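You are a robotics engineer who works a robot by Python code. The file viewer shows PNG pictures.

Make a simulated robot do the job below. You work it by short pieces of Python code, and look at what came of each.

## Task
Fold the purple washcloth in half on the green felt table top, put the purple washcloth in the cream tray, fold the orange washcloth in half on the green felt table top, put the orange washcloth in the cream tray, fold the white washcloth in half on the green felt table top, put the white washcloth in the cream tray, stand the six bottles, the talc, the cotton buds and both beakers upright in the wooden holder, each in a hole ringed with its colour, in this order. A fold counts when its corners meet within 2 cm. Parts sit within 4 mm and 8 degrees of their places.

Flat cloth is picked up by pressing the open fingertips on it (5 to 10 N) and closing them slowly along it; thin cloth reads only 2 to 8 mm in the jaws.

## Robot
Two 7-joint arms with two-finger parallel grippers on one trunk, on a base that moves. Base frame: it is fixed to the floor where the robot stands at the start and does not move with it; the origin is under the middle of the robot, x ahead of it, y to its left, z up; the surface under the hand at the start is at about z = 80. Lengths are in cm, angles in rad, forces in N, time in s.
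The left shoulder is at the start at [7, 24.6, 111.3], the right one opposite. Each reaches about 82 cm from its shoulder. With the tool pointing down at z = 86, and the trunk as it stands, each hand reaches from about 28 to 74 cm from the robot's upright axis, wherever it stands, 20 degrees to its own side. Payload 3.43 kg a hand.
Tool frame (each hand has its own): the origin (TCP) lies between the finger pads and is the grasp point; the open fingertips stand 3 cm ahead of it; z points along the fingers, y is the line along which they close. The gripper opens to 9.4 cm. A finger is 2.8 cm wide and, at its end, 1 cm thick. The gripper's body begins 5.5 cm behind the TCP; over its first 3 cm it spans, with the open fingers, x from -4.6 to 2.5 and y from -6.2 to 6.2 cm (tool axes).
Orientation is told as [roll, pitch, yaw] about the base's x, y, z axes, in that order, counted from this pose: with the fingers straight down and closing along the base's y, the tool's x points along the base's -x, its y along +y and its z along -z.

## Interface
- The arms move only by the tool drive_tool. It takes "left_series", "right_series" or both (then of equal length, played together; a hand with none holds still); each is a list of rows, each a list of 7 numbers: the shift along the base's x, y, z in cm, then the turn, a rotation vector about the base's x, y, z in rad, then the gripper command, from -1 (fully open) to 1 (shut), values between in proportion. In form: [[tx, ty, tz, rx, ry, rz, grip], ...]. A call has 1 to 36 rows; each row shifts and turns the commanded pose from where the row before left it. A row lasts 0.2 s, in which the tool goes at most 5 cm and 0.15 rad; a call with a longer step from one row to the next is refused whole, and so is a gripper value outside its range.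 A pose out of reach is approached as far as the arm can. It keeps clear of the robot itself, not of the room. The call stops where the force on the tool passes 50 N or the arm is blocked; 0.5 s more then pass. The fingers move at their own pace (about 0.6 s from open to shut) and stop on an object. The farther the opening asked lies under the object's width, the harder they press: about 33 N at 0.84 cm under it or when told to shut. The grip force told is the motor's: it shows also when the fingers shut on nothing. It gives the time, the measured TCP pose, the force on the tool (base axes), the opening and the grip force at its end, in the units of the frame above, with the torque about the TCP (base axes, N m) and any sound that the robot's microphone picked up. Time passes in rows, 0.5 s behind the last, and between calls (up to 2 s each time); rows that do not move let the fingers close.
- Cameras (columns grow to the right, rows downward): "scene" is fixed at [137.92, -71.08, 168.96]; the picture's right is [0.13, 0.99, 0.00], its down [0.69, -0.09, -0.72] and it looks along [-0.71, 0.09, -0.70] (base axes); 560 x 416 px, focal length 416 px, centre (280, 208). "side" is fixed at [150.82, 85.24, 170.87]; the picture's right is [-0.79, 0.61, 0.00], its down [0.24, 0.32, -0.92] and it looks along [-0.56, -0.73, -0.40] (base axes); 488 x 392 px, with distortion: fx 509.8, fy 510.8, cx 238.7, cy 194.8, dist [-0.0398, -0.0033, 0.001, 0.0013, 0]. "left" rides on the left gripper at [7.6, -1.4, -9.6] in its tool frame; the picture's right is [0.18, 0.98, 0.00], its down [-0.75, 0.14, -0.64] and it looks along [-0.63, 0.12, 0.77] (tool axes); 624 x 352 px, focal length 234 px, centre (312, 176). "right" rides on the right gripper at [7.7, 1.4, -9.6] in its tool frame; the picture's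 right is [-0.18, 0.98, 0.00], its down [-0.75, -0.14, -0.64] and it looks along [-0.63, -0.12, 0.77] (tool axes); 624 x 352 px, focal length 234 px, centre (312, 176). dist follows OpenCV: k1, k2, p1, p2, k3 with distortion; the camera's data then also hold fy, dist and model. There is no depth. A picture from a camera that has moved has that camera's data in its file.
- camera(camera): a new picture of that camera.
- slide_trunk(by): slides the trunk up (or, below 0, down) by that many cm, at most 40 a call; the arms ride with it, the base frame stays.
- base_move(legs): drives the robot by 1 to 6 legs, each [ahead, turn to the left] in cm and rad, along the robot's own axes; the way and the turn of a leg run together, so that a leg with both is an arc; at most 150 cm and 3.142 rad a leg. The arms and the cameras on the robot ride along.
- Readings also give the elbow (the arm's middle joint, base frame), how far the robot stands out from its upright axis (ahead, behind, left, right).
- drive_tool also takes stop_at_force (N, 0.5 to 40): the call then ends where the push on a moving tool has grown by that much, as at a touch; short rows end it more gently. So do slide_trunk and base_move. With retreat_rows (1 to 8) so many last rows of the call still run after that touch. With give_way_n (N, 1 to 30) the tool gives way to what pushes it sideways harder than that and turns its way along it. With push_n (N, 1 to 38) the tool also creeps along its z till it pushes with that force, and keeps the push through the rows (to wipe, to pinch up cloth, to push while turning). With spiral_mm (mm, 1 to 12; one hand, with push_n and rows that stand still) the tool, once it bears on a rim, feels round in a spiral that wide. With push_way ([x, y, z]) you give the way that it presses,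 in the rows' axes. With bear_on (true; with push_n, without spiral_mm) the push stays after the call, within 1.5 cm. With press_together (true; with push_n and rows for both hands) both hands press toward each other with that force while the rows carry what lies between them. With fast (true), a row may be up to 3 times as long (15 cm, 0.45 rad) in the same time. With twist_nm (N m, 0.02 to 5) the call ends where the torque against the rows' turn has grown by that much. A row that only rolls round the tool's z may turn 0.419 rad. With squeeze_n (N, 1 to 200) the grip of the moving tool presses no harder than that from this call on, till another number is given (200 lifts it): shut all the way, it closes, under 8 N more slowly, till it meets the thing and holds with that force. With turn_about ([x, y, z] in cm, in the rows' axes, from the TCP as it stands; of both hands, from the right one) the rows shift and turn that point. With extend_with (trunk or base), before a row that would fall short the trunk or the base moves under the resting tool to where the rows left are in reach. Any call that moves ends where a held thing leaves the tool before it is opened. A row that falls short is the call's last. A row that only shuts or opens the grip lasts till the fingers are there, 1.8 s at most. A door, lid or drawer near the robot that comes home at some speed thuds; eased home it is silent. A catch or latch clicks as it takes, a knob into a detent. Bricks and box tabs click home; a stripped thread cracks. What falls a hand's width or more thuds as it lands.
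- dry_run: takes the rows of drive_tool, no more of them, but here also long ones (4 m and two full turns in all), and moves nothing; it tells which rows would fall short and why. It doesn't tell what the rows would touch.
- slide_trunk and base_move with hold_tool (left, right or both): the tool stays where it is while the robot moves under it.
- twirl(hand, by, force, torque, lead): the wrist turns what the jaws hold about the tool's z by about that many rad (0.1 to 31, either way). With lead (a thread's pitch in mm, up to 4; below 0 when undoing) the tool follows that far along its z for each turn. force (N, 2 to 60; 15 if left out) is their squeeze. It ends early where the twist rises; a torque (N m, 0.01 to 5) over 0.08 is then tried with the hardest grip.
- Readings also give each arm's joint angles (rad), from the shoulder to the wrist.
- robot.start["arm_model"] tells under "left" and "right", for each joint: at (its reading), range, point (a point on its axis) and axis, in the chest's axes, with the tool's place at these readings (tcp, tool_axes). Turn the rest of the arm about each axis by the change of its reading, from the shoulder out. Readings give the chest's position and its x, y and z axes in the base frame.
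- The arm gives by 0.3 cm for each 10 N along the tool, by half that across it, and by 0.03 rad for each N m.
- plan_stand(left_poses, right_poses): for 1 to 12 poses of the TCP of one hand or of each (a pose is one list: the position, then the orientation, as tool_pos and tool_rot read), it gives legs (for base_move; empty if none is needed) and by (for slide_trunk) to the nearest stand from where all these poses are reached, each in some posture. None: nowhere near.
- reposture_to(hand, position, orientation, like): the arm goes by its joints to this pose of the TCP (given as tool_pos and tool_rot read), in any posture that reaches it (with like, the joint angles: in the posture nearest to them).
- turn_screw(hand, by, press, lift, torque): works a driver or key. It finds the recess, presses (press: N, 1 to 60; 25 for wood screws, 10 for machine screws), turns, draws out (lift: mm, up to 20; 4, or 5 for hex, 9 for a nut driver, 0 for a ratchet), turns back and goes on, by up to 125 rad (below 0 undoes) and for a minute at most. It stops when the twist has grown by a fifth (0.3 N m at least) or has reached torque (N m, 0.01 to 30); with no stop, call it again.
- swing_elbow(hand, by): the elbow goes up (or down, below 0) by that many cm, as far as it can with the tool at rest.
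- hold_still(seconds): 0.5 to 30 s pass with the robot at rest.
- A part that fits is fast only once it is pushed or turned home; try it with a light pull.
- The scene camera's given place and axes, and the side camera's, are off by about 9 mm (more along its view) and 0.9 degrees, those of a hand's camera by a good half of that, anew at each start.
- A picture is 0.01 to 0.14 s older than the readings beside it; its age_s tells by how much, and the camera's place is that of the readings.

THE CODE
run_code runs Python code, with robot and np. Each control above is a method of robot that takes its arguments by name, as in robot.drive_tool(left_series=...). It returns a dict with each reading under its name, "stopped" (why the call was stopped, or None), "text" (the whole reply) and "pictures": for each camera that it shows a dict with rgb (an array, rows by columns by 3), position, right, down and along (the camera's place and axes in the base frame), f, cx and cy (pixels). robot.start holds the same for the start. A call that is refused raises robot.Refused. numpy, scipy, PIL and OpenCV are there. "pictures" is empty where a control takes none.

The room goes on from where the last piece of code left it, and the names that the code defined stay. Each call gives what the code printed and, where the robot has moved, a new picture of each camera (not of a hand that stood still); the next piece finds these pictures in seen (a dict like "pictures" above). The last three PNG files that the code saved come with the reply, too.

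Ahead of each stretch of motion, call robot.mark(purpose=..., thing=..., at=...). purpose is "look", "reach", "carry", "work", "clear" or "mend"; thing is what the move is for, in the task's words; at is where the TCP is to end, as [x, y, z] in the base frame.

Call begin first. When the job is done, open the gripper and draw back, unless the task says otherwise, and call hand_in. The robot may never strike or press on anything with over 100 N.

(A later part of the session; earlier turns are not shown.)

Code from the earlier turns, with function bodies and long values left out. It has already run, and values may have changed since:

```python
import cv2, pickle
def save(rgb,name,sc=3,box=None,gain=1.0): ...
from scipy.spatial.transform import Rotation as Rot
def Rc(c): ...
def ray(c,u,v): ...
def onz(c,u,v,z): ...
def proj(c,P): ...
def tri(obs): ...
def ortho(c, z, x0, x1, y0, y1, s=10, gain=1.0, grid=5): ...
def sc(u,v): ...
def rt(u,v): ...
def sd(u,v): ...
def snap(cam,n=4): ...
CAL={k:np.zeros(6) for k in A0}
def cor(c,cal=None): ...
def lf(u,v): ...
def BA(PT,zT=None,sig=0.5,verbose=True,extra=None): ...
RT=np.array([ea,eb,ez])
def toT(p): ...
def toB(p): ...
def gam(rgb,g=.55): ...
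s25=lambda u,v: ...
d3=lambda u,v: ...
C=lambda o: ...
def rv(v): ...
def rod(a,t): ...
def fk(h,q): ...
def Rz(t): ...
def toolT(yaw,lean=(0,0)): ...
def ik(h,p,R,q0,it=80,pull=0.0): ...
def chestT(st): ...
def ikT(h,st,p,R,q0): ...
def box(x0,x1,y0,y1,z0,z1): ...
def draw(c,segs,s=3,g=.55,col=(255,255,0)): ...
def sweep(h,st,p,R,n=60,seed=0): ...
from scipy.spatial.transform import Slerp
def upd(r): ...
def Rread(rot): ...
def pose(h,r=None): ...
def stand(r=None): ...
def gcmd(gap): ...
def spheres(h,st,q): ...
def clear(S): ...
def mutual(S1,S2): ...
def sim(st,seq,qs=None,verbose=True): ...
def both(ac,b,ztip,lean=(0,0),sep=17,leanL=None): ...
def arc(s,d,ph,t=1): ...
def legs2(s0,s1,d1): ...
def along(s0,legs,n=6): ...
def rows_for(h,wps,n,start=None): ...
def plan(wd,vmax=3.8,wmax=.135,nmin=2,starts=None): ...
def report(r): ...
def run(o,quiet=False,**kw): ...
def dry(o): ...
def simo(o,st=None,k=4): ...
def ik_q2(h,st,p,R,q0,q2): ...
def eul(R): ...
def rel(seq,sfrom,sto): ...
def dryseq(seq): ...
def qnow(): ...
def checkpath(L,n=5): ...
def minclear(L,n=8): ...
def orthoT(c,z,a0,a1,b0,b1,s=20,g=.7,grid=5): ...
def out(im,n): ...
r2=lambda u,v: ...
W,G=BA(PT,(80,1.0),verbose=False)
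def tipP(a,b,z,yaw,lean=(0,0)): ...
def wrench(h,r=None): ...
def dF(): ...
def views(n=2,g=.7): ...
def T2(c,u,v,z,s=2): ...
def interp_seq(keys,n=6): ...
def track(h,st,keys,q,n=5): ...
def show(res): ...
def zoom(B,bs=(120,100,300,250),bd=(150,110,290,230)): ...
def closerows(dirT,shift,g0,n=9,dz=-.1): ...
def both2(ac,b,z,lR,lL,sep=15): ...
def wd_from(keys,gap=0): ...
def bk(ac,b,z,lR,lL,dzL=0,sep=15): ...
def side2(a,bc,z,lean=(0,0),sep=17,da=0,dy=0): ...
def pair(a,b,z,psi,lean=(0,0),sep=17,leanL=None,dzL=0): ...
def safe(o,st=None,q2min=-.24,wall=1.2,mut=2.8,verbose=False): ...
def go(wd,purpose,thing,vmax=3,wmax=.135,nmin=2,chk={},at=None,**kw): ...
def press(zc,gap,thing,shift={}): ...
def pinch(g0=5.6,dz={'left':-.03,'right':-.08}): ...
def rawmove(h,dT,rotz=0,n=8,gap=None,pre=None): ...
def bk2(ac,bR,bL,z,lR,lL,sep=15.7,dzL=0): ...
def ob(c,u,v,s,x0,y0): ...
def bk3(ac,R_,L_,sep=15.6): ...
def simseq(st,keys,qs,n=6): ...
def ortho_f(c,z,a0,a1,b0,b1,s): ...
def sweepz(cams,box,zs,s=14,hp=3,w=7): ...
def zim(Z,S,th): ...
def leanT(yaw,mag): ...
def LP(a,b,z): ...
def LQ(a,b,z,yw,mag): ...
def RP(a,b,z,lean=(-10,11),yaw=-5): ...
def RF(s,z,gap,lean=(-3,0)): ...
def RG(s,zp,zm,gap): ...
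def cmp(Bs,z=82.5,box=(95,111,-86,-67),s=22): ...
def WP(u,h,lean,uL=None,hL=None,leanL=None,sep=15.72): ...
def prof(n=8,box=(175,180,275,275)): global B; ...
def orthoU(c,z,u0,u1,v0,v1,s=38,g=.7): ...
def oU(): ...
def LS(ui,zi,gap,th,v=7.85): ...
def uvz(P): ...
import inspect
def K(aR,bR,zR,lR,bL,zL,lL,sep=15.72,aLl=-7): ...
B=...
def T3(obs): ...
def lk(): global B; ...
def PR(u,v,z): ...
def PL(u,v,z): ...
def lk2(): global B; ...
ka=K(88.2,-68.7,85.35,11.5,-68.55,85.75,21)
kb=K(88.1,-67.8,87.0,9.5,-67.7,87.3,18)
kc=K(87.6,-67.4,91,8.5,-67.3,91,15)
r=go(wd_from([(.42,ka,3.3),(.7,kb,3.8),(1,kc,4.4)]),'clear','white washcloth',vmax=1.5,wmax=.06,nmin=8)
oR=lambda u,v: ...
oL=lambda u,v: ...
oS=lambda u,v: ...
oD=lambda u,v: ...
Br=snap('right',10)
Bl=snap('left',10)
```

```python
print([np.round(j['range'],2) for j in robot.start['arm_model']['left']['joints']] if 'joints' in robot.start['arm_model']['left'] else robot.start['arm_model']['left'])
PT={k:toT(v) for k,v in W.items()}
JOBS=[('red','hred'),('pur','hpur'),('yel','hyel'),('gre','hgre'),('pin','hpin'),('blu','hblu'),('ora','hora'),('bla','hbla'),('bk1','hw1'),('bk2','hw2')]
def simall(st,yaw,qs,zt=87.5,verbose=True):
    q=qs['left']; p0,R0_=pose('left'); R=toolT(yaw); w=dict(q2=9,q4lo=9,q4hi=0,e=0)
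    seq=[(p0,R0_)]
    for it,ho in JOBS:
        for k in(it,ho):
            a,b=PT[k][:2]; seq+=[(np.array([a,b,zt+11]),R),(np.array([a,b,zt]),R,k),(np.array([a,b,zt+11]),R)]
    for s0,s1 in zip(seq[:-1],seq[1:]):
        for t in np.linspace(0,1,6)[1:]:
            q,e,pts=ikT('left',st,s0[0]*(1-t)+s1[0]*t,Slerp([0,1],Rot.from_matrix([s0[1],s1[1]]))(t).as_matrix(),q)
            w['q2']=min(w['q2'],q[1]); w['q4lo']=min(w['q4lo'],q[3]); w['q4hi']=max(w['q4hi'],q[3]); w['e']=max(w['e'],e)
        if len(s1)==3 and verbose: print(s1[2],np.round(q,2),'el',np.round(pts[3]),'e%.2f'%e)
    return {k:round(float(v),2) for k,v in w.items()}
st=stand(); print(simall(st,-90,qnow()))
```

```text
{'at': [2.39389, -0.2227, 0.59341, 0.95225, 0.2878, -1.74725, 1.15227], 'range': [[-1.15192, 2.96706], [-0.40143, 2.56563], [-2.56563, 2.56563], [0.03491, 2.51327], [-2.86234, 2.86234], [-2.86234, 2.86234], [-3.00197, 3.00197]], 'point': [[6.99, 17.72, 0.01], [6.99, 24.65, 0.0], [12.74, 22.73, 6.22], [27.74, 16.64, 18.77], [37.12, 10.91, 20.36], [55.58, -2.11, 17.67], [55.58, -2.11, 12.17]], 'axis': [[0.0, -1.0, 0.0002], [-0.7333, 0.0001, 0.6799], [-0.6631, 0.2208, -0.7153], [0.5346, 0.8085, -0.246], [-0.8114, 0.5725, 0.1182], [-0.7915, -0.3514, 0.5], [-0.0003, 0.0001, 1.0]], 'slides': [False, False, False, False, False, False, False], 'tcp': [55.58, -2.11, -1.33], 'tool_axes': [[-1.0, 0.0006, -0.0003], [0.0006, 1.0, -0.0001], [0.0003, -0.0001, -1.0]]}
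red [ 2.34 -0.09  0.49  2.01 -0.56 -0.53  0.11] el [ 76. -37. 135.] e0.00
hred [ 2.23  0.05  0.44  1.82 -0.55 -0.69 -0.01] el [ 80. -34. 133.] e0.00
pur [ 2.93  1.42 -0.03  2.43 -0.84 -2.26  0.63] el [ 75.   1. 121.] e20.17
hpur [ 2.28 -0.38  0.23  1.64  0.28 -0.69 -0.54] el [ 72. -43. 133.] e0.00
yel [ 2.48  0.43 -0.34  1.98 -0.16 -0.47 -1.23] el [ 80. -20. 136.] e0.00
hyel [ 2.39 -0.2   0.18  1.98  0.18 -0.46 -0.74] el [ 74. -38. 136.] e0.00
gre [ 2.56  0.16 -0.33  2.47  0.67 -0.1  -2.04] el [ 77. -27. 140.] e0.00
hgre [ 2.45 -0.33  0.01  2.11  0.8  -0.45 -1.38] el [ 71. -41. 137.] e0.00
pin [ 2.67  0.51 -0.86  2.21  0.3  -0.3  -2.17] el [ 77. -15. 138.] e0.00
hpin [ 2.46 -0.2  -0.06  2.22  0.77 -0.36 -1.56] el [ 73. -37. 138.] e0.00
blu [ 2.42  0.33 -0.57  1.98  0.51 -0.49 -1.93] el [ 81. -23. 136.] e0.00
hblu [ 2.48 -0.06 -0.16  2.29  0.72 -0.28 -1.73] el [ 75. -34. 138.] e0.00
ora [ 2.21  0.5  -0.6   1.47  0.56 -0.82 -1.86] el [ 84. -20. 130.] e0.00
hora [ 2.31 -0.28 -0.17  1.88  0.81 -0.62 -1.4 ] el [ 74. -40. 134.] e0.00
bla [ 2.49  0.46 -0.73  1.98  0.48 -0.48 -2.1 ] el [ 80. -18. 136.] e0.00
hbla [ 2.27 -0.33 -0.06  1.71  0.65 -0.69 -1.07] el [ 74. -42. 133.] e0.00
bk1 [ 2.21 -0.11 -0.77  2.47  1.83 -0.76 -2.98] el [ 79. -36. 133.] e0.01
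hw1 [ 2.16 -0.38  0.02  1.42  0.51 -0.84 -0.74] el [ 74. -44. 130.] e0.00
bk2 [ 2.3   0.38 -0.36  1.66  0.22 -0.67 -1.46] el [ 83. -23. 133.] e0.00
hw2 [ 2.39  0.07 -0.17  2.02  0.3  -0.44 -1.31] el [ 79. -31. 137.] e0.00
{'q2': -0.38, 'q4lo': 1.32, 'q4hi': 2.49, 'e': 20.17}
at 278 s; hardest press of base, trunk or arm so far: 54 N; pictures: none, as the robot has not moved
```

```python
def simall(st,yaw,qs,jobs,zt=87.5,verbose=False,h='left',yawh=None):
    q=qs[h]; c,Rc_=chestT(st); P,Rr,_,_=fk(h,q); p0,R0_=Rc_@P+c,Rc_@Rr; w=dict(q2=9,q4lo=9,q4hi=0,q6=9,q7=0,e=0,dq=0,wall=99,rail=99)
    seq=[(p0,R0_),(p0+[0,0,5],R0_)]
    for it,ho in jobs:
        for k,y in((it,yaw),(ho,yaw if yawh is None else yawh)):
            R=toolT(y); a,b=PT[k][:2]; seq+=[(np.array([a,b,zt+11]),R),(np.array([a,b,zt]),R,k),(np.array([a,b,zt+11]),R)]
    for s0,s1 in zip(seq[:-1],seq[1:]):
        n=max(3,int(np.linalg.norm(s1[0]-s0[0])/5))
        for t in np.linspace(0,1,n+1)[1:]:
            q1,e,pts=ikT(h,st,s0[0]*(1-t)+s1[0]*t,Slerp([0,1],Rot.from_matrix([s0[1],s1[1]]))(t).as_matrix(),q)
            w['dq']=max(w['dq'],np.abs(q1-q).max()); q=q1
            w['q2']=min(w['q2'],q[1]); w['q4lo']=min(w['q4lo'],q[3]); w['q4hi']=max(w['q4hi'],q[3]); w['e']=max(w['e'],e); w['q6']=min(w['q6'],abs(q[5])); w['q7']=max(w['q7'],abs(q[6]))
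            if h=='right':
                c=clear(spheres(h,st,q)); w['wall']=min(w['wall'],c['wall'][0]); w['rail']=min(w['rail'],c['rail'][0])
        if len(s1)==3 and verbose: print(s1[2],np.round(q,2),'el',np.round(pts[3]),'e%.2f'%e)
    return {k:round(float(v),2) for k,v in w.items()}
for hd in (-15,-8,-2,5):
    for zs in (117.4,112):
        s=(40.2,-41,hd,zs); print(hd,zs,simall(s,-90,qnow(),JOBS[1:]),'\n    R',simall(s,0,qnow(),JOBS[:1],h='right'))
```

```text
-15 117.4 {'q2': -0.1, 'q4lo': 1.0, 'q4hi': 2.44, 'q6': 0.97, 'q7': 1.71, 'e': 0.01, 'dq': 0.89, 'wall': 99.0, 'rail': 99.0} 
    R {'q2': -0.06, 'q4lo': 1.42, 'q4hi': 1.96, 'q6': 0.7, 'q7': 1.17, 'e': 0.0, 'dq': 0.19, 'wall': 6.1, 'rail': 7.3}
-15 112 {'q2': -0.07, 'q4lo': 1.0, 'q4hi': 2.42, 'q6': 1.08, 'q7': 1.71, 'e': 0.01, 'dq': 0.66, 'wall': 99.0, 'rail': 99.0} 
    R {'q2': -0.06, 'q4lo': 1.42, 'q4hi': 1.96, 'q6': 0.83, 'q7': 1.15, 'e': 0.0, 'dq': 0.19, 'wall': 5.1, 'rail': 5.5}
-8 117.4 {'q2': -0.32, 'q4lo': 0.77, 'q4hi': 2.35, 'q6': 0.96, 'q7': 1.71, 'e': 0.01, 'dq': 0.92, 'wall': 99.0, 'rail': 99.0} 
    R {'q2': -0.06, 'q4lo': 1.42, 'q4hi': 2.08, 'q6': 0.63, 'q7': 1.23, 'e': 0.0, 'dq': 0.24, 'wall': 5.7, 'rail': 7.6}
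-8 112 {'q2': -0.28, 'q4lo': 0.84, 'q4hi': 2.33, 'q6': 1.06, 'q7': 1.71, 'e': 0.01, 'dq': 0.77, 'wall': 99.0, 'rail': 99.0} 
    R {'q2': -0.06, 'q4lo': 1.42, 'q4hi': 2.08, 'q6': 0.77, 'q7': 1.21, 'e': 0.01, 'dq': 0.24, 'wall': 4.4, 'rail': 5.8}
-2 117.4 {'q2': -0.38, 'q4lo': 0.61, 'q4hi': 2.26, 'q6': 1.08, 'q7': 1.71, 'e': 0.93, 'dq': 0.83, 'wall': 99.0, 'rail': 99.0} 
    R {'q2': -0.06, 'q4lo': 1.42, 'q4hi': 2.19, 'q6': 0.56, 'q7': 1.29, 'e': 0.01, 'dq': 0.28, 'wall': 5.5, 'rail': 8.3}
-2 112 {'q2': -0.38, 'q4lo': 0.61, 'q4hi': 2.24, 'q6': 1.13, 'q7': 1.71, 'e': 0.38, 'dq': 0.78, 'wall': 99.0, 'rail': 99.0} 
    R {'q2': -0.06, 'q4lo': 1.42, 'q4hi': 2.19, 'q6': 0.72, 'q7': 1.26, 'e': 0.01, 'dq': 0.28, 'wall': 3.8, 'rail': 6.7}
5 117.4 {'q2': -0.37, 'q4lo': 0.54, 'q4hi': 2.15, 'q6': 0.93, 'q7': 1.71, 'e': 6.75, 'dq': 0.6, 'wall': 99.0, 'rail': 99.0} 
    R {'q2': -0.06, 'q4lo': 1.42, 'q4hi': 2.31, 'q6': 0.47, 'q7': 1.36, 'e': 0.01, 'dq': 0.26, 'wall': 5.4, 'rail': 9.9}
5 112 {'q2': -0.38, 'q4lo': 0.66, 'q4hi': 2.13, 'q6': 1.11, 'q7': 1.71, 'e': 6.41, 'dq': 0.46, 'wall': 99.0, 'rail': 99.0} 
    R {'q2': -0.06, 'q4lo': 1.42, 'q4hi': 2.3, 'q6': 0.67, 'q7': 1.32, 'e': 0.01, 'dq': 0.26, 'wall': 3.2, 'rail': 8.1}
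at 278 s; hardest press of base, trunk or arm so far: 54 N; pictures: none, as the robot has not moved
```

```python
s=(40.2,-41,-13.5,117.4); print(simall(s,-90,qnow(),JOBS[1:],verbose=True)); print(simall(s,0,qnow(),JOBS[:1],h='right',verbose=True))
Br=snap('right',10); Bl=snap('left',10); H0={'right':Br,'left':Bl}
RAD=dict(hpur=1.75,hred=1.75,hyel=1.75,hgre=1.75,hpin=1.75,hblu=1.75,hw1=2.9,hw2=2.9,hbla=2.5,hora=2.1)
def circ(im,c,p,r,s,x0=0,y0=0,col=(0,255,255)):
    t=np.linspace(0,2*np.pi,73); P=np.c_[p[0]+r*np.cos(t),p[1]+r*np.sin(t),np.full(73,p[2])]@RT
    if ((P-c['position'])@c['along']).min()<1: return
    uv=(proj(c,P)+.5-[x0,y0])*s-.5
    for u,v in uv[::2]: cv2.circle(im,(int(u*16),int(v*16)),10,col,-1,cv2.LINE_AA,4)
def over(c,box,s,g,things):
    c=cor(c); x0,y0,x1,y1=box; im=cv2.resize(gam(c['rgb'][y0:y1,x0:x1],g),None,fx=s,fy=s,interpolation=cv2.INTER_CUBIC).copy()
    for p,r in things: circ(im,c,p,r,s,x0,y0)
    return im
HO=[(PT[k],RAD[k]) for k in RAD]
out(over(Br,(374,0,624,170),5,.6,HO),'a.png'); out(over(Bl,(0,130,250,300),5,.9,HO),'b.png')
```

```text
pur [ 2.63  2.54  0.57  2.3  -1.31 -2.53 -0.28] el [48.  1. 96.] e0.00
hpur [ 1.84 -0.14  0.89  1.29 -0.71 -1.18  0.16] el [ 78. -31. 123.] e0.00
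yel [ 2.03  0.9   0.66  1.75 -1.03 -1.18 -0.35] el [ 76.  -2. 124.] e0.00
hyel [ 1.95  0.17  0.83  1.69 -0.9  -1.06  0.18] el [ 80. -22. 126.] e0.00
gre [ 2.22  0.97  0.49  2.26 -1.31 -1.12  0.07] el [ 73.   0. 126.] e0.00
hgre [ 2.01  0.32  0.77  1.84 -0.98 -1.02  0.16] el [ 80. -18. 127.] e0.00
pin [ 2.85  2.25  0.3   2.09 -1.34 -2.3  -0.27] el [ 56.   4. 100.] e0.00
hpin [ 2.08  0.45  0.67  1.96 -1.04 -0.96  0.11] el [ 79. -14. 129.] e0.00
blu [ 2.16  1.03  0.5   1.77 -1.03 -1.17 -0.5 ] el [ 73.   1. 124.] e0.00
hblu [ 2.13  0.62  0.6   2.05 -1.12 -0.99  0.06] el [ 78.  -9. 128.] e0.00
ora [ 1.91  0.9   0.64  1.22 -0.75 -1.25 -0.9 ] el [ 76.  -2. 122.] e0.00
hora [ 1.97  0.3   0.72  1.58 -0.8  -1.05 -0.12] el [ 80. -18. 126.] e0.00
bla [ 2.36  1.24  0.33  1.82 -1.1  -1.24 -0.6 ] el [ 68.   6. 123.] e0.00
hbla [ 1.89  0.09  0.77  1.36 -0.69 -1.11 -0.09] el [ 80. -25. 125.] e0.00
bk1 [ 2.78  2.2   0.18  2.32 -1.36 -2.24 -0.03] el [ 55.   5. 101.] e0.00
hw1 [ 1.73 -0.14  0.88  0.99 -0.62 -1.3  -0.05] el [ 79. -31. 120.] e0.00
bk2 [ 1.88  0.77  0.76  1.38 -0.85 -1.24 -0.57] el [ 78.  -6. 122.] e0.00
hw2 [ 1.98  0.6   0.73  1.75 -0.98 -1.11 -0.12] el [ 79. -10. 125.] e0.00
{'q2': -0.14, 'q4lo': 0.99, 'q4hi': 2.42, 'q6': 0.96, 'q7': 1.71, 'e': 0.01, 'dq': 0.96, 'wall': 99.0, 'rail': 99.0}
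red [ 2.23 -0.03  0.61  1.93 -0.72 -0.69  1.18] el [ 65. -70. 133.] e0.00
hred [ 2.08 -0.02  0.64  1.62 -0.62 -0.88  1.05] el [ 67. -70. 130.] e0.00
{'q2': -0.06, 'q4lo': 1.42, 'q4hi': 1.99, 'q6': 0.69, 'q7': 1.18, 'e': 0.0, 'dq': 0.2, 'wall': 6.0, 'rail': 7.4}
at 278 s; hardest press of base, trunk or arm so far: 54 N; pictures: a.png, b.png
```

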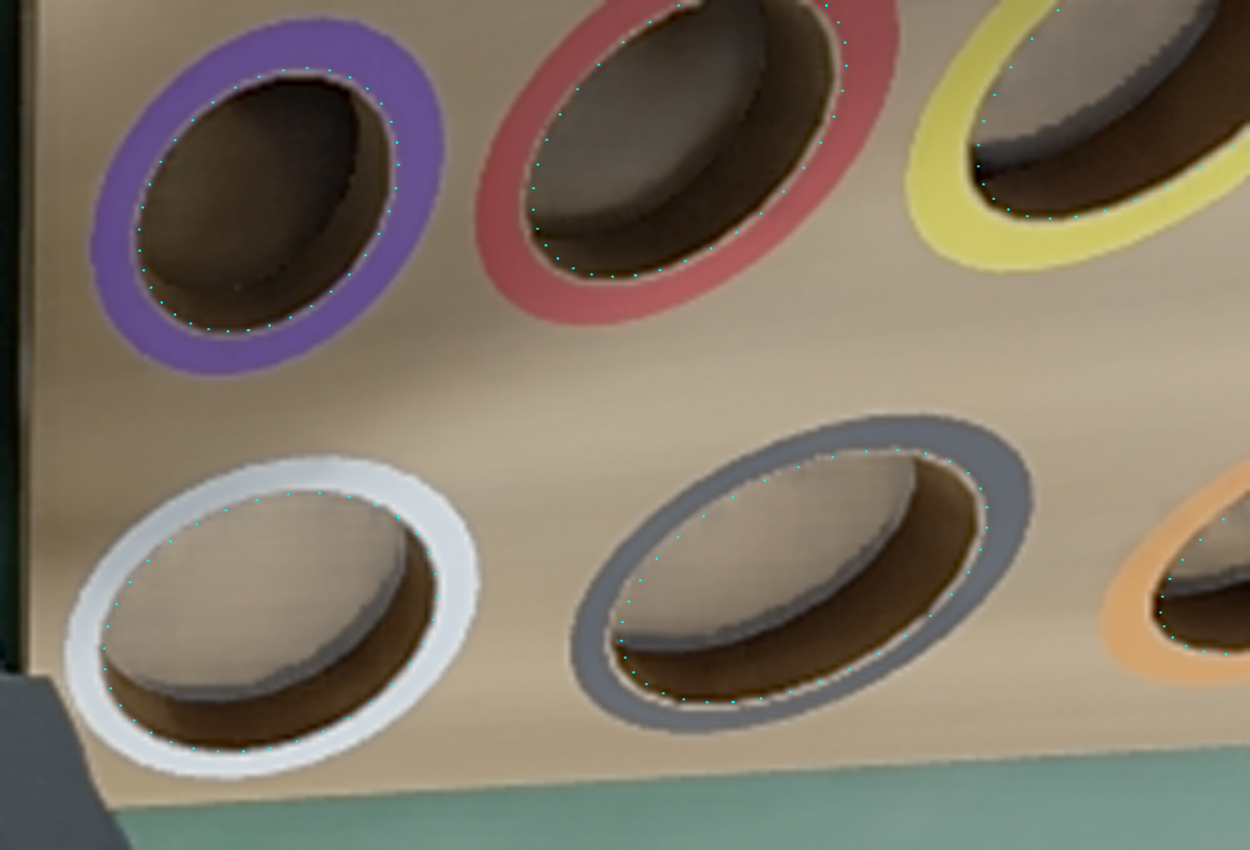

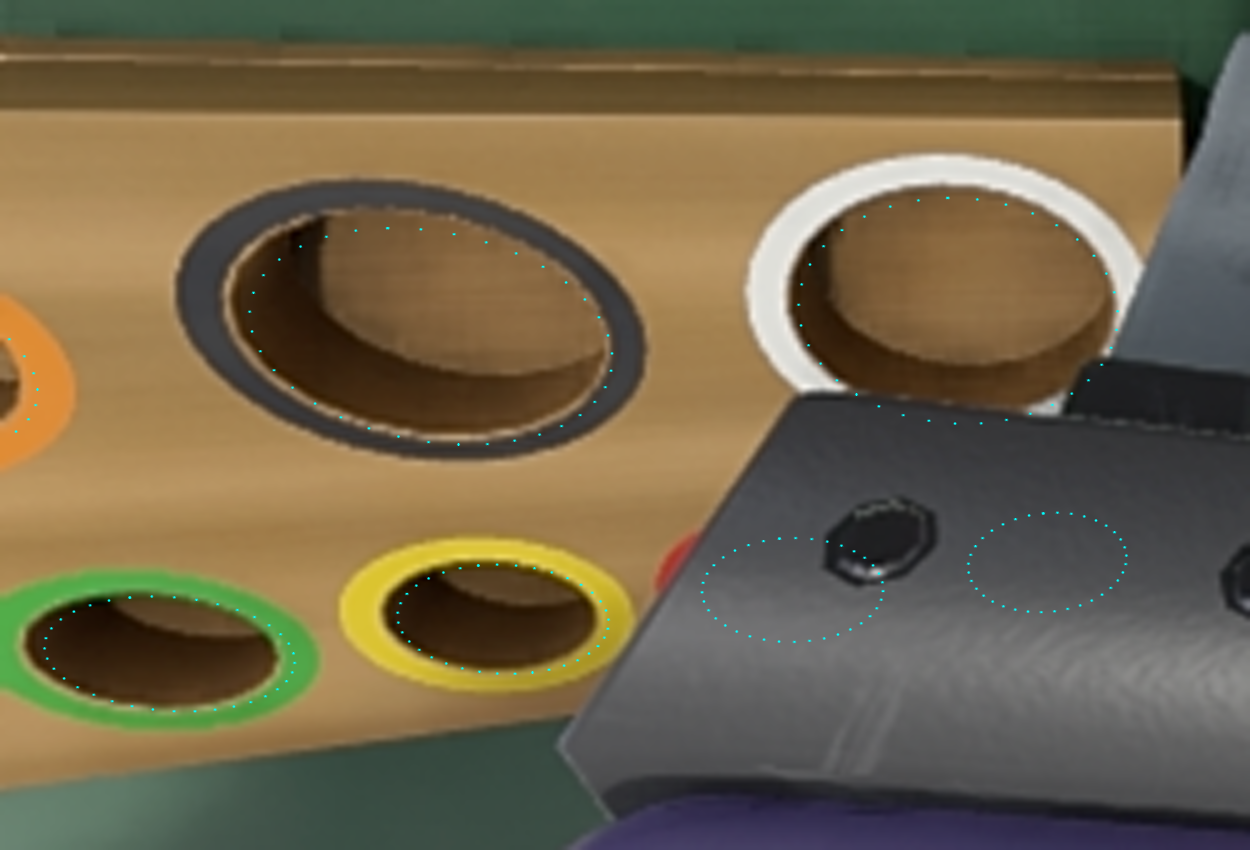

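```python
import time
J3=[JOBS[1],JOBS[6],JOBS[8]]
def sim3(st,yaw,yawh,qs,jobs=J3,zt=87.5,h='left',up=11,verbose=False):
    q=qs[h]; c,Rc_=chestT(st); P,Rr,_,_=fk(h,q); p0,R0_=Rc_@P+c,Rc_@Rr; Q=[]; E=0; EL=[]
    seq=[(p0,R0_),(p0+[0,0,5],R0_)]
    for it,ho in jobs:
        for k,y in((it,yaw),(ho,yawh)):
            R=toolT(y); a,b=PT[k][:2]; seq+=[(np.array([a,b,zt+up]),R),(np.array([a,b,zt]),R,k),(np.array([a,b,zt+up]),R)]
    for s0,s1 in zip(seq[:-1],seq[1:]):
        n=max(2,int(np.linalg.norm(s1[0]-s0[0])/5)); sl=Slerp([0,1],Rot.from_matrix([s0[1],s1[1]]))
        for t in np.linspace(0,1,n+1)[1:]:
            q,e,pts=ikT(h,st,s0[0]*(1-t)+s1[0]*t,sl(t).as_matrix(),q); Q.append(q); E=max(E,e); EL.append(pts[3])
        if len(s1)==3 and verbose: print(s1[2],np.round(q,2),'el',np.round(pts[3]),'e%.2f'%e)
    Q=np.array(Q); return 'q1<%.2f q2 %.2f..%.2f q4 %.2f..%.2f q6 %.2f dq %.2f tot %.1f e %.1f'%(Q[:,0].max(),Q[:,1].min(),Q[:,1].max(),Q[:,3].min(),Q[:,3].max(),np.abs(Q[:,5]).min(),np.abs(np.diff(Q,axis=0)).max(),np.abs(np.diff(Q,axis=0)).sum(),E)
t0=time.time(); s0=stand()
for back in (0,6,12):
    for dh in (10,16,22):
        s=along(s0,[[-back,np.radians(dh)]],1)[-1] if back else (s0[0],s0[1],s0[2]+dh,s0[3])
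        print(back,dh,np.round(s,1),sim3(s,-90,-90,qnow()))
print(time.time()-t0)
```

```text
0 10 [ 40.2 -41.  -18.8 117.4] q1<2.91 q2 0.03..2.54 q4 1.00..2.49 q6 1.03 dq 0.98 tot 49.4 e 0.0
0 16 [ 40.2 -41.  -12.8 117.4] q1<2.90 q2 -0.16..2.52 q4 0.96..2.41 q6 1.05 dq 0.94 tot 49.9 e 0.0
0 22 [ 40.2 -41.   -6.8 117.4] q1<2.88 q2 -0.35..2.25 q4 0.71..2.33 q6 1.06 dq 0.79 tot 45.6 e 0.0
6 10 [ 34.7 -38.6 -18.8 117.4] q1<2.91 q2 -0.16..2.47 q4 0.65..2.30 q6 1.05 dq 0.93 tot 49.5 e 0.0
6 16 [ 34.6 -38.9 -12.8 117.4] q1<2.91 q2 -0.38..2.20 q4 0.24..2.22 q6 1.07 dq 0.75 tot 46.9 e 0.6
6 22 [ 34.5 -39.2  -6.8 117.4] q1<2.92 q2 -0.38..1.51 q4 0.41..2.13 q6 1.09 dq 0.55 tot 39.8 e 5.7
12 10 [ 29.3 -36.2 -18.8 117.4] q1<2.92 q2 -0.29..2.15 q4 0.19..2.11 q6 1.07 dq 0.72 tot 47.0 e 4.1
12 16 [ 29.  -36.8 -12.8 117.4] q1<2.95 q2 -0.38..1.21 q4 0.26..2.01 q6 1.07 dq 0.68 tot 43.5 e 4.9
12 22 [ 28.9 -37.4  -6.8 117.4] q1<2.66 q2 -0.38..0.92 q4 0.08..1.90 q6 0.98 dq 1.50 tot 40.8 e 17.0
1.6063807010650635
at 278 s; hardest press of base, trunk or arm so far: 54 N; pictures: none, as the robot has not moved
```

```python
def sim4(st,yaw,yawh,q,jobs=J3,zt=87.5,h='left',up=10,lean=0,verbose=False):
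    c,Rc_=chestT(st); P,Rr,_,_=fk(h,q); p0,R0_=Rc_@P+c,Rc_@Rr; Q=[]; E=0
    seq=[(p0,R0_),(p0+[0,0,5],R0_)]
    for it,ho in jobs:
        for k,y in((it,yaw),(ho,yawh)):
            R=toolT(y)@rv([0,np.radians(lean),0]); a,b=PT[k][:2]; seq+=[(np.array([a,b,zt+up]),R),(np.array([a,b,zt]),R,k),(np.array([a,b,zt+up]),R)]
    for s0,s1 in zip(seq[:-1],seq[1:]):
        n=max(2,int(np.linalg.norm(s1[0]-s0[0])/6)); sl=Slerp([0,1],Rot.from_matrix([s0[1],s1[1]]))
        for t in np.linspace(0,1,n+1)[1:]:
            q,e,pts=ikT(h,st,s0[0]*(1-t)+s1[0]*t,sl(t).as_matrix(),q); Q.append(q); E=max(E,e)
            if E>.5: return None
        if len(s1)==3 and verbose: print(s1[2],np.round(q,2),'el',np.round(pts[3]),'e%.2f'%e)
    Q=np.array(Q); return dict(q1=Q[:,0].max(),q2lo=Q[:,1].min(),q2hi=Q[:,1].max(),q4lo=Q[:,3].min(),q4hi=Q[:,3].max(),q6=np.abs(Q[:,5]).min(),dq=np.abs(np.diff(Q,axis=0)).max(),tot=np.abs(np.diff(Q,axis=0)).sum())
res=[]; t0=time.time(); qL=qnow()['left']
for (back,dh) in [(0,12),(0,16),(0,20),(4,12),(4,16),(8,8),(8,12)]:
    s=along(s0,[[-back,np.radians(dh)]],1)[-1] if back else (s0[0],s0[1],s0[2]+dh,s0[3])
    for zs in (110,117.4,124):
        for y,yh in [(-90,-90),(-45,-90),(0,-90)]:
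            for ln in (-20,0,20):
                if time.time()-t0>40: break
                w=sim4((*s[:3],zs),y,yh,qL,lean=ln)
                if w: res.append((w['tot'],back,dh,zs,y,yh,ln,{k:round(float(v),2) for k,v in w.items()}))
print(len(res),time.time()-t0)
for x in sorted([x for x in res if x[-1]['q2lo']>-.25 and x[-1]['q4lo']>.45],key=lambda x:x[0])[:14]: print(x[1:])
print('upright:')
for x in sorted([x for x in res if x[-1]['q2lo']>-.25 and x[-1]['q4lo']>.45 and x[6]==0],key=lambda x:x[0])[:8]: print(x[1:])
```

```text
97 9.748136758804321
(0, 12, 124, 0, -90, 0, {'q1': 2.92, 'q2lo': -0.24, 'q2hi': 0.69, 'q4lo': 0.97, 'q4hi': 2.42, 'q6': 0.01, 'dq': 0.4, 'tot': 41.72})
(4, 16, 110, -90, -90, 0, {'q1': 2.92, 'q2lo': -0.24, 'q2hi': 2.1, 'q4lo': 0.64, 'q4hi': 2.26, 'q6': 1.11, 'dq': 0.79, 'tot': 42.9})
(0, 20, 110, -90, -90, 0, {'q1': 2.92, 'q2lo': -0.24, 'q2hi': 2.13, 'q4lo': 0.87, 'q4hi': 2.33, 'q6': 1.11, 'dq': 0.8, 'tot': 42.98})
(4, 12, 124, 0, -90, 0, {'q1': 2.9, 'q2lo': -0.22, 'q2hi': 0.71, 'q4lo': 0.57, 'q4hi': 2.31, 'q6': 0.19, 'dq': 0.43, 'tot': 43.28})
(0, 16, 110, -90, -90, 0, {'q1': 2.8, 'q2lo': -0.09, 'q2hi': 2.25, 'q4lo': 1.0, 'q4hi': 2.39, 'q6': 1.1, 'dq': 0.63, 'tot': 43.55})
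(8, 12, 110, -90, -90, -20, {'q1': 2.93, 'q2lo': 0.01, 'q2hi': 2.28, 'q4lo': 0.71, 'q4hi': 2.17, 'q6': 0.89, 'dq': 0.56, 'tot': 44.64})
(4, 16, 110, -90, -90, -20, {'q1': 2.93, 'q2lo': -0.0, 'q2hi': 2.3, 'q4lo': 0.91, 'q4hi': 2.24, 'q6': 0.83, 'dq': 0.68, 'tot': 44.65})
(0, 20, 110, -90, -90, -20, {'q1': 2.92, 'q2lo': -0.05, 'q2hi': 2.32, 'q4lo': 1.0, 'q4hi': 2.31, 'q6': 0.77, 'dq': 0.69, 'tot': 45.01})
(0, 20, 110, -45, -90, 0, {'q1': 2.93, 'q2lo': -0.21, 'q2hi': 2.14, 'q4lo': 0.87, 'q4hi': 2.33, 'q6': 1.05, 'dq': 0.99, 'tot': 45.2})
(4, 16, 110, -45, -90, 0, {'q1': 2.92, 'q2lo': -0.22, 'q2hi': 2.11, 'q4lo': 0.64, 'q4hi': 2.26, 'q6': 1.06, 'dq': 0.98, 'tot': 45.28})
(0, 12, 110, -90, -90, 0, {'q1': 2.87, 'q2lo': 0.03, 'q2hi': 2.4, 'q4lo': 1.0, 'q4hi': 2.43, 'q6': 1.09, 'dq': 0.67, 'tot': 45.39})
(4, 12, 110, -90, -90, 0, {'q1': 2.9, 'q2lo': -0.12, 'q2hi': 2.32, 'q4lo': 0.84, 'q4hi': 2.31, 'q6': 1.1, 'dq': 0.64, 'tot': 46.12})
(8, 8, 110, -45, -90, -20, {'q1': 2.84, 'q2lo': 0.19, 'q2hi': 2.42, 'q4lo': 1.0, 'q4hi': 2.37, 'q6': 0.92, 'dq': 0.6, 'tot': 46.15})
(4, 16, 117.4, -90, -90, -20, {'q1': 2.86, 'q2lo': -0.03, 'q2hi': 2.33, 'q4lo': 0.81, 'q4hi': 2.25, 'q6': 0.74, 'dq': 0.67, 'tot': 46.26})
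upright:
(0, 12, 124, 0, -90, 0, {'q1': 2.92, 'q2lo': -0.24, 'q2hi': 0.69, 'q4lo': 0.97, 'q4hi': 2.42, 'q6': 0.01, 'dq': 0.4, 'tot': 41.72})
(4, 16, 110, -90, -90, 0, {'q1': 2.92, 'q2lo': -0.24, 'q2hi': 2.1, 'q4lo': 0.64, 'q4hi': 2.26, 'q6': 1.11, 'dq': 0.79, 'tot': 42.9})
(0, 20, 110, -90, -90, 0, {'q1': 2.92, 'q2lo': -0.24, 'q2hi': 2.13, 'q4lo': 0.87, 'q4hi': 2.33, 'q6': 1.11, 'dq': 0.8, 'tot': 42.98})
(4, 12, 124, 0, -90, 0, {'q1': 2.9, 'q2lo': -0.22, 'q2hi': 0.71, 'q4lo': 0.57, 'q4hi': 2.31, 'q6': 0.19, 'dq': 0.43, 'tot': 43.28})
(0, 16, 110, -90, -90, 0, {'q1': 2.8, 'q2lo': -0.09, 'q2hi': 2.25, 'q4lo': 1.0, 'q4hi': 2.39, 'q6': 1.1, 'dq': 0.63, 'tot': 43.55})
(0, 20, 110, -45, -90, 0, {'q1': 2.93, 'q2lo': -0.21, 'q2hi': 2.14, 'q4lo': 0.87, 'q4hi': 2.33, 'q6': 1.05, 'dq': 0.99, 'tot': 45.2})
(4, 16, 110, -45, -90, 0, {'q1': 2.92, 'q2lo': -0.22, 'q2hi': 2.11, 'q4lo': 0.64, 'q4hi': 2.26, 'q6': 1.06, 'dq': 0.98, 'tot': 45.28})
(0, 12, 110, -90, -90, 0, {'q1': 2.87, 'q2lo': 0.03, 'q2hi': 2.4, 'q4lo': 1.0, 'q4hi': 2.43, 'q6': 1.09, 'dq': 0.67, 'tot': 45.39})
at 278 s; hardest press of base, trunk or arm so far: 54 N; pictures: none, as the robot has not moved
```

```python
JB=[('yel','hyel'),('pur','hpur'),('gre','hgre'),('pin','hpin'),('blu','hblu'),('ora','hora'),('bla','hbla'),('bk1','hw2'),('bk2','hw1')]
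f=lambda w: w and {k:round(float(v),2) for k,v in w.items()}
for zs in (117.4,113,110):
    for dh in (17,20,23):
        for y,yh in[(-90,-90),(-60,-90),(-90,-120)]:
            print(zs,dh,y,yh,f(sim4((s0[0],s0[1],s0[2]+dh,zs),y,yh,qL,jobs=JB,up=9)))
print(f(sim4((s0[0],s0[1],s0[2]+20,112),-90,-90,qL,jobs=JB,up=9,verbose=True)))
```

```text
117.4 17 -90 -90 {'q1': 2.94, 'q2lo': -0.36, 'q2hi': 0.78, 'q4lo': 0.93, 'q4hi': 2.4, 'q6': 0.25, 'dq': 0.88, 'tot': 90.36}
117.4 17 -60 -90 {'q1': 2.93, 'q2lo': -0.36, 'q2hi': 0.66, 'q4lo': 0.93, 'q4hi': 2.4, 'q6': 0.24, 'dq': 0.75, 'tot': 80.87}
117.4 17 -90 -120 {'q1': 2.95, 'q2lo': -0.35, 'q2hi': 0.86, 'q4lo': 0.93, 'q4hi': 2.4, 'q6': 0.25, 'dq': 0.84, 'tot': 82.12}
117.4 20 -90 -90 {'q1': 2.91, 'q2lo': -0.29, 'q2hi': 2.35, 'q4lo': 0.8, 'q4hi': 2.36, 'q6': 0.87, 'dq': 1.22, 'tot': 94.47}
117.4 20 -60 -90 {'q1': 2.92, 'q2lo': -0.27, 'q2hi': 2.32, 'q4lo': 0.8, 'q4hi': 2.36, 'q6': 0.84, 'dq': 1.29, 'tot': 91.24}
117.4 20 -90 -120 {'q1': 2.92, 'q2lo': -0.27, 'q2hi': 2.32, 'q4lo': 0.8, 'q4hi': 2.36, 'q6': 0.93, 'dq': 1.12, 'tot': 90.14}
117.4 23 -90 -90 {'q1': 2.94, 'q2lo': -0.38, 'q2hi': 1.17, 'q4lo': 0.65, 'q4hi': 2.32, 'q6': 0.36, 'dq': 0.69, 'tot': 87.61}
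117.4 23 -60 -90 {'q1': 2.92, 'q2lo': -0.38, 'q2hi': 1.01, 'q4lo': 0.65, 'q4hi': 2.32, 'q6': 0.33, 'dq': 0.61, 'tot': 81.02}
117.4 23 -90 -120 {'q1': 2.94, 'q2lo': -0.38, 'q2hi': 1.01, 'q4lo': 0.65, 'q4hi': 2.32, 'q6': 0.35, 'dq': 0.6, 'tot': 80.68}
113 17 -90 -90 {'q1': 2.86, 'q2lo': -0.18, 'q2hi': 2.45, 'q4lo': 0.98, 'q4hi': 2.4, 'q6': 0.92, 'dq': 0.77, 'tot': 95.63}
113 17 -60 -90 {'q1': 2.91, 'q2lo': -0.15, 'q2hi': 2.44, 'q4lo': 0.98, 'q4hi': 2.4, 'q6': 0.93, 'dq': 0.84, 'tot': 94.47}
113 17 -90 -120 {'q1': 2.92, 'q2lo': -0.15, 'q2hi': 2.44, 'q4lo': 0.98, 'q4hi': 2.4, 'q6': 1.01, 'dq': 0.73, 'tot': 93.59}
113 20 -90 -90 {'q1': 2.94, 'q2lo': -0.27, 'q2hi': 2.34, 'q4lo': 0.87, 'q4hi': 2.36, 'q6': 0.95, 'dq': 0.98, 'tot': 91.33}
113 20 -60 -90 {'q1': 2.94, 'q2lo': -0.24, 'q2hi': 2.33, 'q4lo': 0.87, 'q4hi': 2.36, 'q6': 0.94, 'dq': 0.98, 'tot': 89.31}
113 20 -90 -120 {'q1': 2.95, 'q2lo': -0.24, 'q2hi': 2.33, 'q4lo': 0.87, 'q4hi': 2.36, 'q6': 1.03, 'dq': 0.94, 'tot': 88.46}
113 23 -90 -90 {'q1': 2.87, 'q2lo': -0.37, 'q2hi': 2.16, 'q4lo': 0.74, 'q4hi': 2.31, 'q6': 0.97, 'dq': 0.77, 'tot': 85.7}
113 23 -60 -90 {'q1': 2.9, 'q2lo': -0.35, 'q2hi': 2.18, 'q4lo': 0.74, 'q4hi': 2.31, 'q6': 0.97, 'dq': 0.85, 'tot': 83.11}
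113 23 -90 -120 {'q1': 2.93, 'q2lo': -0.35, 'q2hi': 2.18, 'q4lo': 0.74, 'q4hi': 2.31, 'q6': 1.05, 'dq': 0.69, 'tot': 82.18}
110 17 -90 -90 {'q1': 2.93, 'q2lo': -0.17, 'q2hi': 2.28, 'q4lo': 0.99, 'q4hi': 2.38, 'q6': 0.98, 'dq': 0.72, 'tot': 93.1}
110 17 -60 -90 {'q1': 2.94, 'q2lo': -0.14, 'q2hi': 2.28, 'q4lo': 0.99, 'q4hi': 2.38, 'q6': 0.99, 'dq': 0.74, 'tot': 92.14}
110 17 -90 -120 {'q1': 2.94, 'q2lo': -0.14, 'q2hi': 2.28, 'q4lo': 0.99, 'q4hi': 2.38, 'q6': 1.06, 'dq': 0.65, 'tot': 91.32}
110 20 -90 -90 {'q1': 2.91, 'q2lo': -0.25, 'q2hi': 2.15, 'q4lo': 0.88, 'q4hi': 2.34, 'q6': 1.0, 'dq': 0.63, 'tot': 88.26}
110 20 -60 -90 {'q1': 2.89, 'q2lo': -0.23, 'q2hi': 2.12, 'q4lo': 0.88, 'q4hi': 2.34, 'q6': 1.01, 'dq': 0.64, 'tot': 86.32}
110 20 -90 -120 {'q1': 2.93, 'q2lo': -0.23, 'q2hi': 2.14, 'q4lo': 0.88, 'q4hi': 2.34, 'q6': 1.09, 'dq': 0.71, 'tot': 86.06}
110 23 -90 -90 {'q1': 2.94, 'q2lo': -0.36, 'q2hi': 2.15, 'q4lo': 0.75, 'q4hi': 2.3, 'q6': 1.03, 'dq': 0.71, 'tot': 85.09}
110 23 -60 -90 {'q1': 2.89, 'q2lo': -0.34, 'q2hi': 2.11, 'q4lo': 0.75, 'q4hi': 2.3, 'q6': 1.04, 'dq': 0.62, 'tot': 81.94}
110 23 -90 -120 {'q1': 2.92, 'q2lo': -0.34, 'q2hi': 2.13, 'q4lo': 0.75, 'q4hi': 2.3, 'q6': 1.11, 'dq': 0.66, 'tot': 81.4}
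yel [ 2.26  0.58  0.44  1.7  -0.67 -1.06 -0.56] el [ 74.  -6. 126.] e0.00
hyel [ 2.22 -0.07  0.7   1.64 -0.46 -0.97 -0.12] el [ 74. -25. 127.] e0.00
pur [ 2.79  2.33  0.47  2.3  -0.95 -2.73  0.04] el [50.  5. 93.] e0.00
hpur [ 1.94 -0.23  0.93  1.22 -0.55 -1.28  0.1 ] el [ 76. -31. 120.] e0.00
gre [ 2.33  0.85  0.57  2.24 -1.07 -1.17 -0.01] el [ 70.   0. 124.] e0.00
hgre [ 2.11  0.24  0.83  1.79 -0.78 -1.1   0.07] el [ 77. -17. 125.] e0.00
pin [ 2.74  1.5   0.21  2.07 -1.12 -1.63 -0.4 ] el [ 59.  10. 113.] e0.00
hpin [ 2.18  0.38  0.75  1.92 -0.84 -1.07  0.02] el [ 76. -13. 126.] e0.00
blu [ 2.2   0.92  0.6   1.73 -0.89 -1.28 -0.51] el [ 71.   1. 121.] e0.00
hblu [ 2.22  0.55  0.69  2.02 -0.92 -1.09 -0.02] el [ 75.  -8. 126.] e0.00
ora [ 1.95  0.79  0.71  1.16 -0.67 -1.39 -0.87] el [ 75.  -2. 118.] e0.00
hora [ 2.04  0.22  0.79  1.52 -0.66 -1.18 -0.15] el [ 78. -18. 123.] e0.00
bla [ 2.34  1.12  0.48  1.79 -0.95 -1.35 -0.59] el [ 66.   6. 120.] e0.00
hbla [ 1.96  0.    0.84  1.29 -0.56 -1.25 -0.12] el [ 78. -24. 121.] e0.00
bk1 [ 2.64  1.38  0.27  2.31 -1.16 -1.52 -0.16] el [ 61.   9. 116.] e0.00
hw2 [ 2.07  0.48  0.77  1.7  -0.8  -1.2  -0.18] el [ 77. -10. 123.] e0.00
bk2 [ 1.95  0.63  0.78  1.32 -0.72 -1.35 -0.58] el [ 77.  -6. 119.] e0.00
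hw1 [ 1.81 -0.26  0.89  0.88 -0.47 -1.43 -0.09] el [ 76. -31. 117.] e0.00
{'q1': 2.94, 'q2lo': -0.26, 'q2hi': 2.33, 'q4lo': 0.88, 'q4hi': 2.35, 'q6': 0.97, 'dq': 0.87, 'tot': 90.96}
at 278 s; hardest press of base, trunk or arm so far: 54 N; pictures: none, as the robot has not moved
```

```python
JB1=[('yel','hyel'),('gre','hgre'),('blu','hblu'),('pin','hpin'),('pur','pin')]
for dh in (24,27,30,33):
    for y,yh in[(-90,-90),(-60,-90),(-70,-110)]:
        print(dh,y,yh,f(sim4((s0[0],s0[1],s0[2]+dh,117.4),y,yh,qL,jobs=JB1,up=9)))
print(f(sim4((s0[0],s0[1],s0[2]+27,117.4),-70,-90,qL,jobs=JB1,up=9,verbose=True)))
print(f(sim4((s0[0],s0[1],s0[2]+27,112),-70,-90,qL,jobs=JB1,up=9,verbose=True)))
```

```text
24 -90 -90 {'q1': 2.9, 'q2lo': -0.19, 'q2hi': 0.93, 'q4lo': 1.0, 'q4hi': 2.28, 'q6': 0.34, 'dq': 0.86, 'tot': 42.09}
24 -60 -90 {'q1': 2.91, 'q2lo': -0.18, 'q2hi': 0.8, 'q4lo': 1.0, 'q4hi': 2.28, 'q6': 0.35, 'dq': 0.62, 'tot': 39.44}
24 -70 -110 {'q1': 2.94, 'q2lo': -0.13, 'q2hi': 0.9, 'q4lo': 1.0, 'q4hi': 2.28, 'q6': 0.39, 'dq': 0.55, 'tot': 41.06}
27 -90 -90 {'q1': 2.95, 'q2lo': -0.24, 'q2hi': 1.96, 'q4lo': 1.0, 'q4hi': 2.24, 'q6': 0.66, 'dq': 0.92, 'tot': 42.69}
27 -60 -90 {'q1': 2.94, 'q2lo': -0.23, 'q2hi': 1.69, 'q4lo': 1.0, 'q4hi': 2.24, 'q6': 0.56, 'dq': 0.94, 'tot': 42.76}
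27 -70 -110 {'q1': 2.95, 'q2lo': -0.19, 'q2hi': 1.96, 'q4lo': 1.0, 'q4hi': 2.24, 'q6': 0.59, 'dq': 0.91, 'tot': 41.85}
30 -90 -90 {'q1': 2.85, 'q2lo': -0.3, 'q2hi': 0.92, 'q4lo': 1.0, 'q4hi': 2.19, 'q6': 0.69, 'dq': 0.59, 'tot': 37.94}
30 -60 -90 {'q1': 2.85, 'q2lo': -0.29, 'q2hi': 0.83, 'q4lo': 1.0, 'q4hi': 2.19, 'q6': 0.59, 'dq': 0.84, 'tot': 35.96}
30 -70 -110 {'q1': 2.85, 'q2lo': -0.24, 'q2hi': 0.92, 'q4lo': 1.0, 'q4hi': 2.19, 'q6': 0.62, 'dq': 0.76, 'tot': 37.03}
33 -90 -90 {'q1': 2.73, 'q2lo': -0.35, 'q2hi': 0.85, 'q4lo': 1.0, 'q4hi': 2.14, 'q6': 0.71, 'dq': 0.58, 'tot': 36.59}
33 -60 -90 {'q1': 2.75, 'q2lo': -0.35, 'q2hi': 0.76, 'q4lo': 1.0, 'q4hi': 2.14, 'q6': 0.62, 'dq': 0.83, 'tot': 34.8}
33 -70 -110 {'q1': 2.74, 'q2lo': -0.3, 'q2hi': 0.84, 'q4lo': 1.0, 'q4hi': 2.14, 'q6': 0.65, 'dq': 0.74, 'tot': 35.77}
yel [ 2.06  0.32  0.46  1.51 -0.57 -0.94 -0.35] el [ 74.  -9. 128.] e0.00
hyel [ 2.04 -0.24  0.71  1.44 -0.51 -0.95 -0.16] el [ 73. -26. 128.] e0.00
gre [ 2.33  0.22  0.35  2.07 -0.8  -0.59 -0.06] el [ 71. -12. 135.] e0.00
hgre [ 2.08 -0.1   0.68  1.61 -0.6  -0.88 -0.18] el [ 74. -22. 129.] e0.00
blu [ 2.09  0.48  0.42  1.55 -0.64 -0.95 -0.43] el [ 72.  -5. 128.] e0.00
hblu [ 2.17  0.16  0.56  1.84 -0.76 -0.79 -0.27] el [ 73. -14. 131.] e0.00
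pin [ 2.37  0.75  0.16  1.93 -0.91 -0.84 -0.42] el [ 66.   2. 131.] e0.00
hpin [ 2.12  0.05  0.64  1.74 -0.71 -0.84 -0.2 ] el [ 74. -18. 130.] e0.00
pur [ 2.57  1.38  0.16  2.17 -1.29 -1.34 -0.13] el [ 55.  12. 121.] e0.01
pin [ 2.21  1.05  0.47  1.93 -1.12 -1.16 -0.56] el [ 63.   7. 125.] e0.00
{'q1': 2.94, 'q2lo': -0.24, 'q2hi': 1.69, 'q4lo': 1.0, 'q4hi': 2.24, 'q6': 0.59, 'dq': 0.92, 'tot': 42.84}
yel [ 2.19  0.35  0.48  1.56 -0.51 -1.05 -0.33] el [ 72.  -9. 126.] e0.00
hyel [ 2.16 -0.19  0.76  1.49 -0.41 -1.04 -0.17] el [ 72. -25. 126.] e0.00
gre [ 2.46  0.32  0.41  2.12 -0.7  -0.76 -0.07] el [ 68.  -9. 132.] e0.00
hgre [ 2.2  -0.05  0.73  1.65 -0.51 -0.98 -0.19] el [ 72. -21. 127.] e0.00
blu [ 2.22  0.52  0.43  1.6  -0.59 -1.07 -0.4 ] el [ 71.  -4. 125.] e0.00
hblu [ 2.28  0.23  0.61  1.89 -0.66 -0.91 -0.28] el [ 71. -12. 129.] e0.00
pin [ 2.54  0.82  0.17  1.97 -0.84 -1.03 -0.38] el [ 62.   4. 127.] e0.00
hpin [ 2.23  0.1   0.69  1.79 -0.61 -0.95 -0.21] el [ 72. -16. 128.] e0.00
pur [ 2.9   1.66  0.09  2.22 -1.15 -1.82  0.02] el [ 51.  12. 109.] e0.00
pin [ 2.36  1.12  0.49  1.97 -1.01 -1.34 -0.53] el [ 60.   8. 120.] e0.00
{'q1': 2.93, 'q2lo': -0.19, 'q2hi': 1.66, 'q4lo': 1.0, 'q4hi': 2.23, 'q6': 0.76, 'dq': 0.87, 'tot': 39.79}
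at 278 s; hardest press of base, trunk or arm so far: 54 N; pictures: none, as the robot has not moved
```

```python
L=[[0.0,float(np.radians(30))]]; print(checkpath(L))
robot.mark(purpose='reach',thing='the six bottles',at=toB(np.array([93.9,-39.9,94.0])).tolist())
r=upd(robot.base_move(legs=L)); report(r)
H1={k:snap(k,8) for k in['right','left','scene','side']}
out(np.vstack([cv2.resize(gam(H1[k]['rgb'][:290],.7 if k=='right' else 1),None,fx=2,fy=2,interpolation=cv2.INTER_CUBIC) for k in('right','left')]),'a.png')
```

```text
[ 40.2 -41.  -22.8 117.4] 6.6el | [ 40.2 -41.  -16.8 117.4] 7.3sh | [ 40.2 -41.  -10.8 117.4] 7.5sh | [ 40.2 -41.   -4.8 117.4] 7.9sh | [ 40.2 -41.    1.2 117.4] 8.9sh | 
6.6
t 280.2 stopped: None stand [ 40.2 -41.    1.1 117.4]
  left tcp [107.31 -31.82  93.86] tip [108.   -32.34  90.99] gap 4.29 F [4.73 0.31 6.2 ] M [ 0.32  0.86 -0.05] el [ 75.3 -12.4 122. ] q [ 1.79  0.2   0.94  0.99 -0.73 -1.1  -1.73] {'wall': '49.6body', 'rail': '56.5sh'}
  right tcp [ 94.03 -40.05  93.99] tip [ 94.47 -40.3   91.03] gap 4.44 F [-0.73  0.46 -0.1 ] M [-0.09 -0.12  0.02] el [ 73.3 -60.8 130.4] q [ 2.12 -0.08  0.72  1.41 -0.62 -1.1   0.86] {'wall': '13.9sh', 'rail': '8.9sh'}
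  > hardest press of base, trunk or arm so far: 54 N / stops so far: 1
at 280 s; hardest press of base, trunk or arm so far: 54 N; pictures: scene, right, left, side, a.png
```

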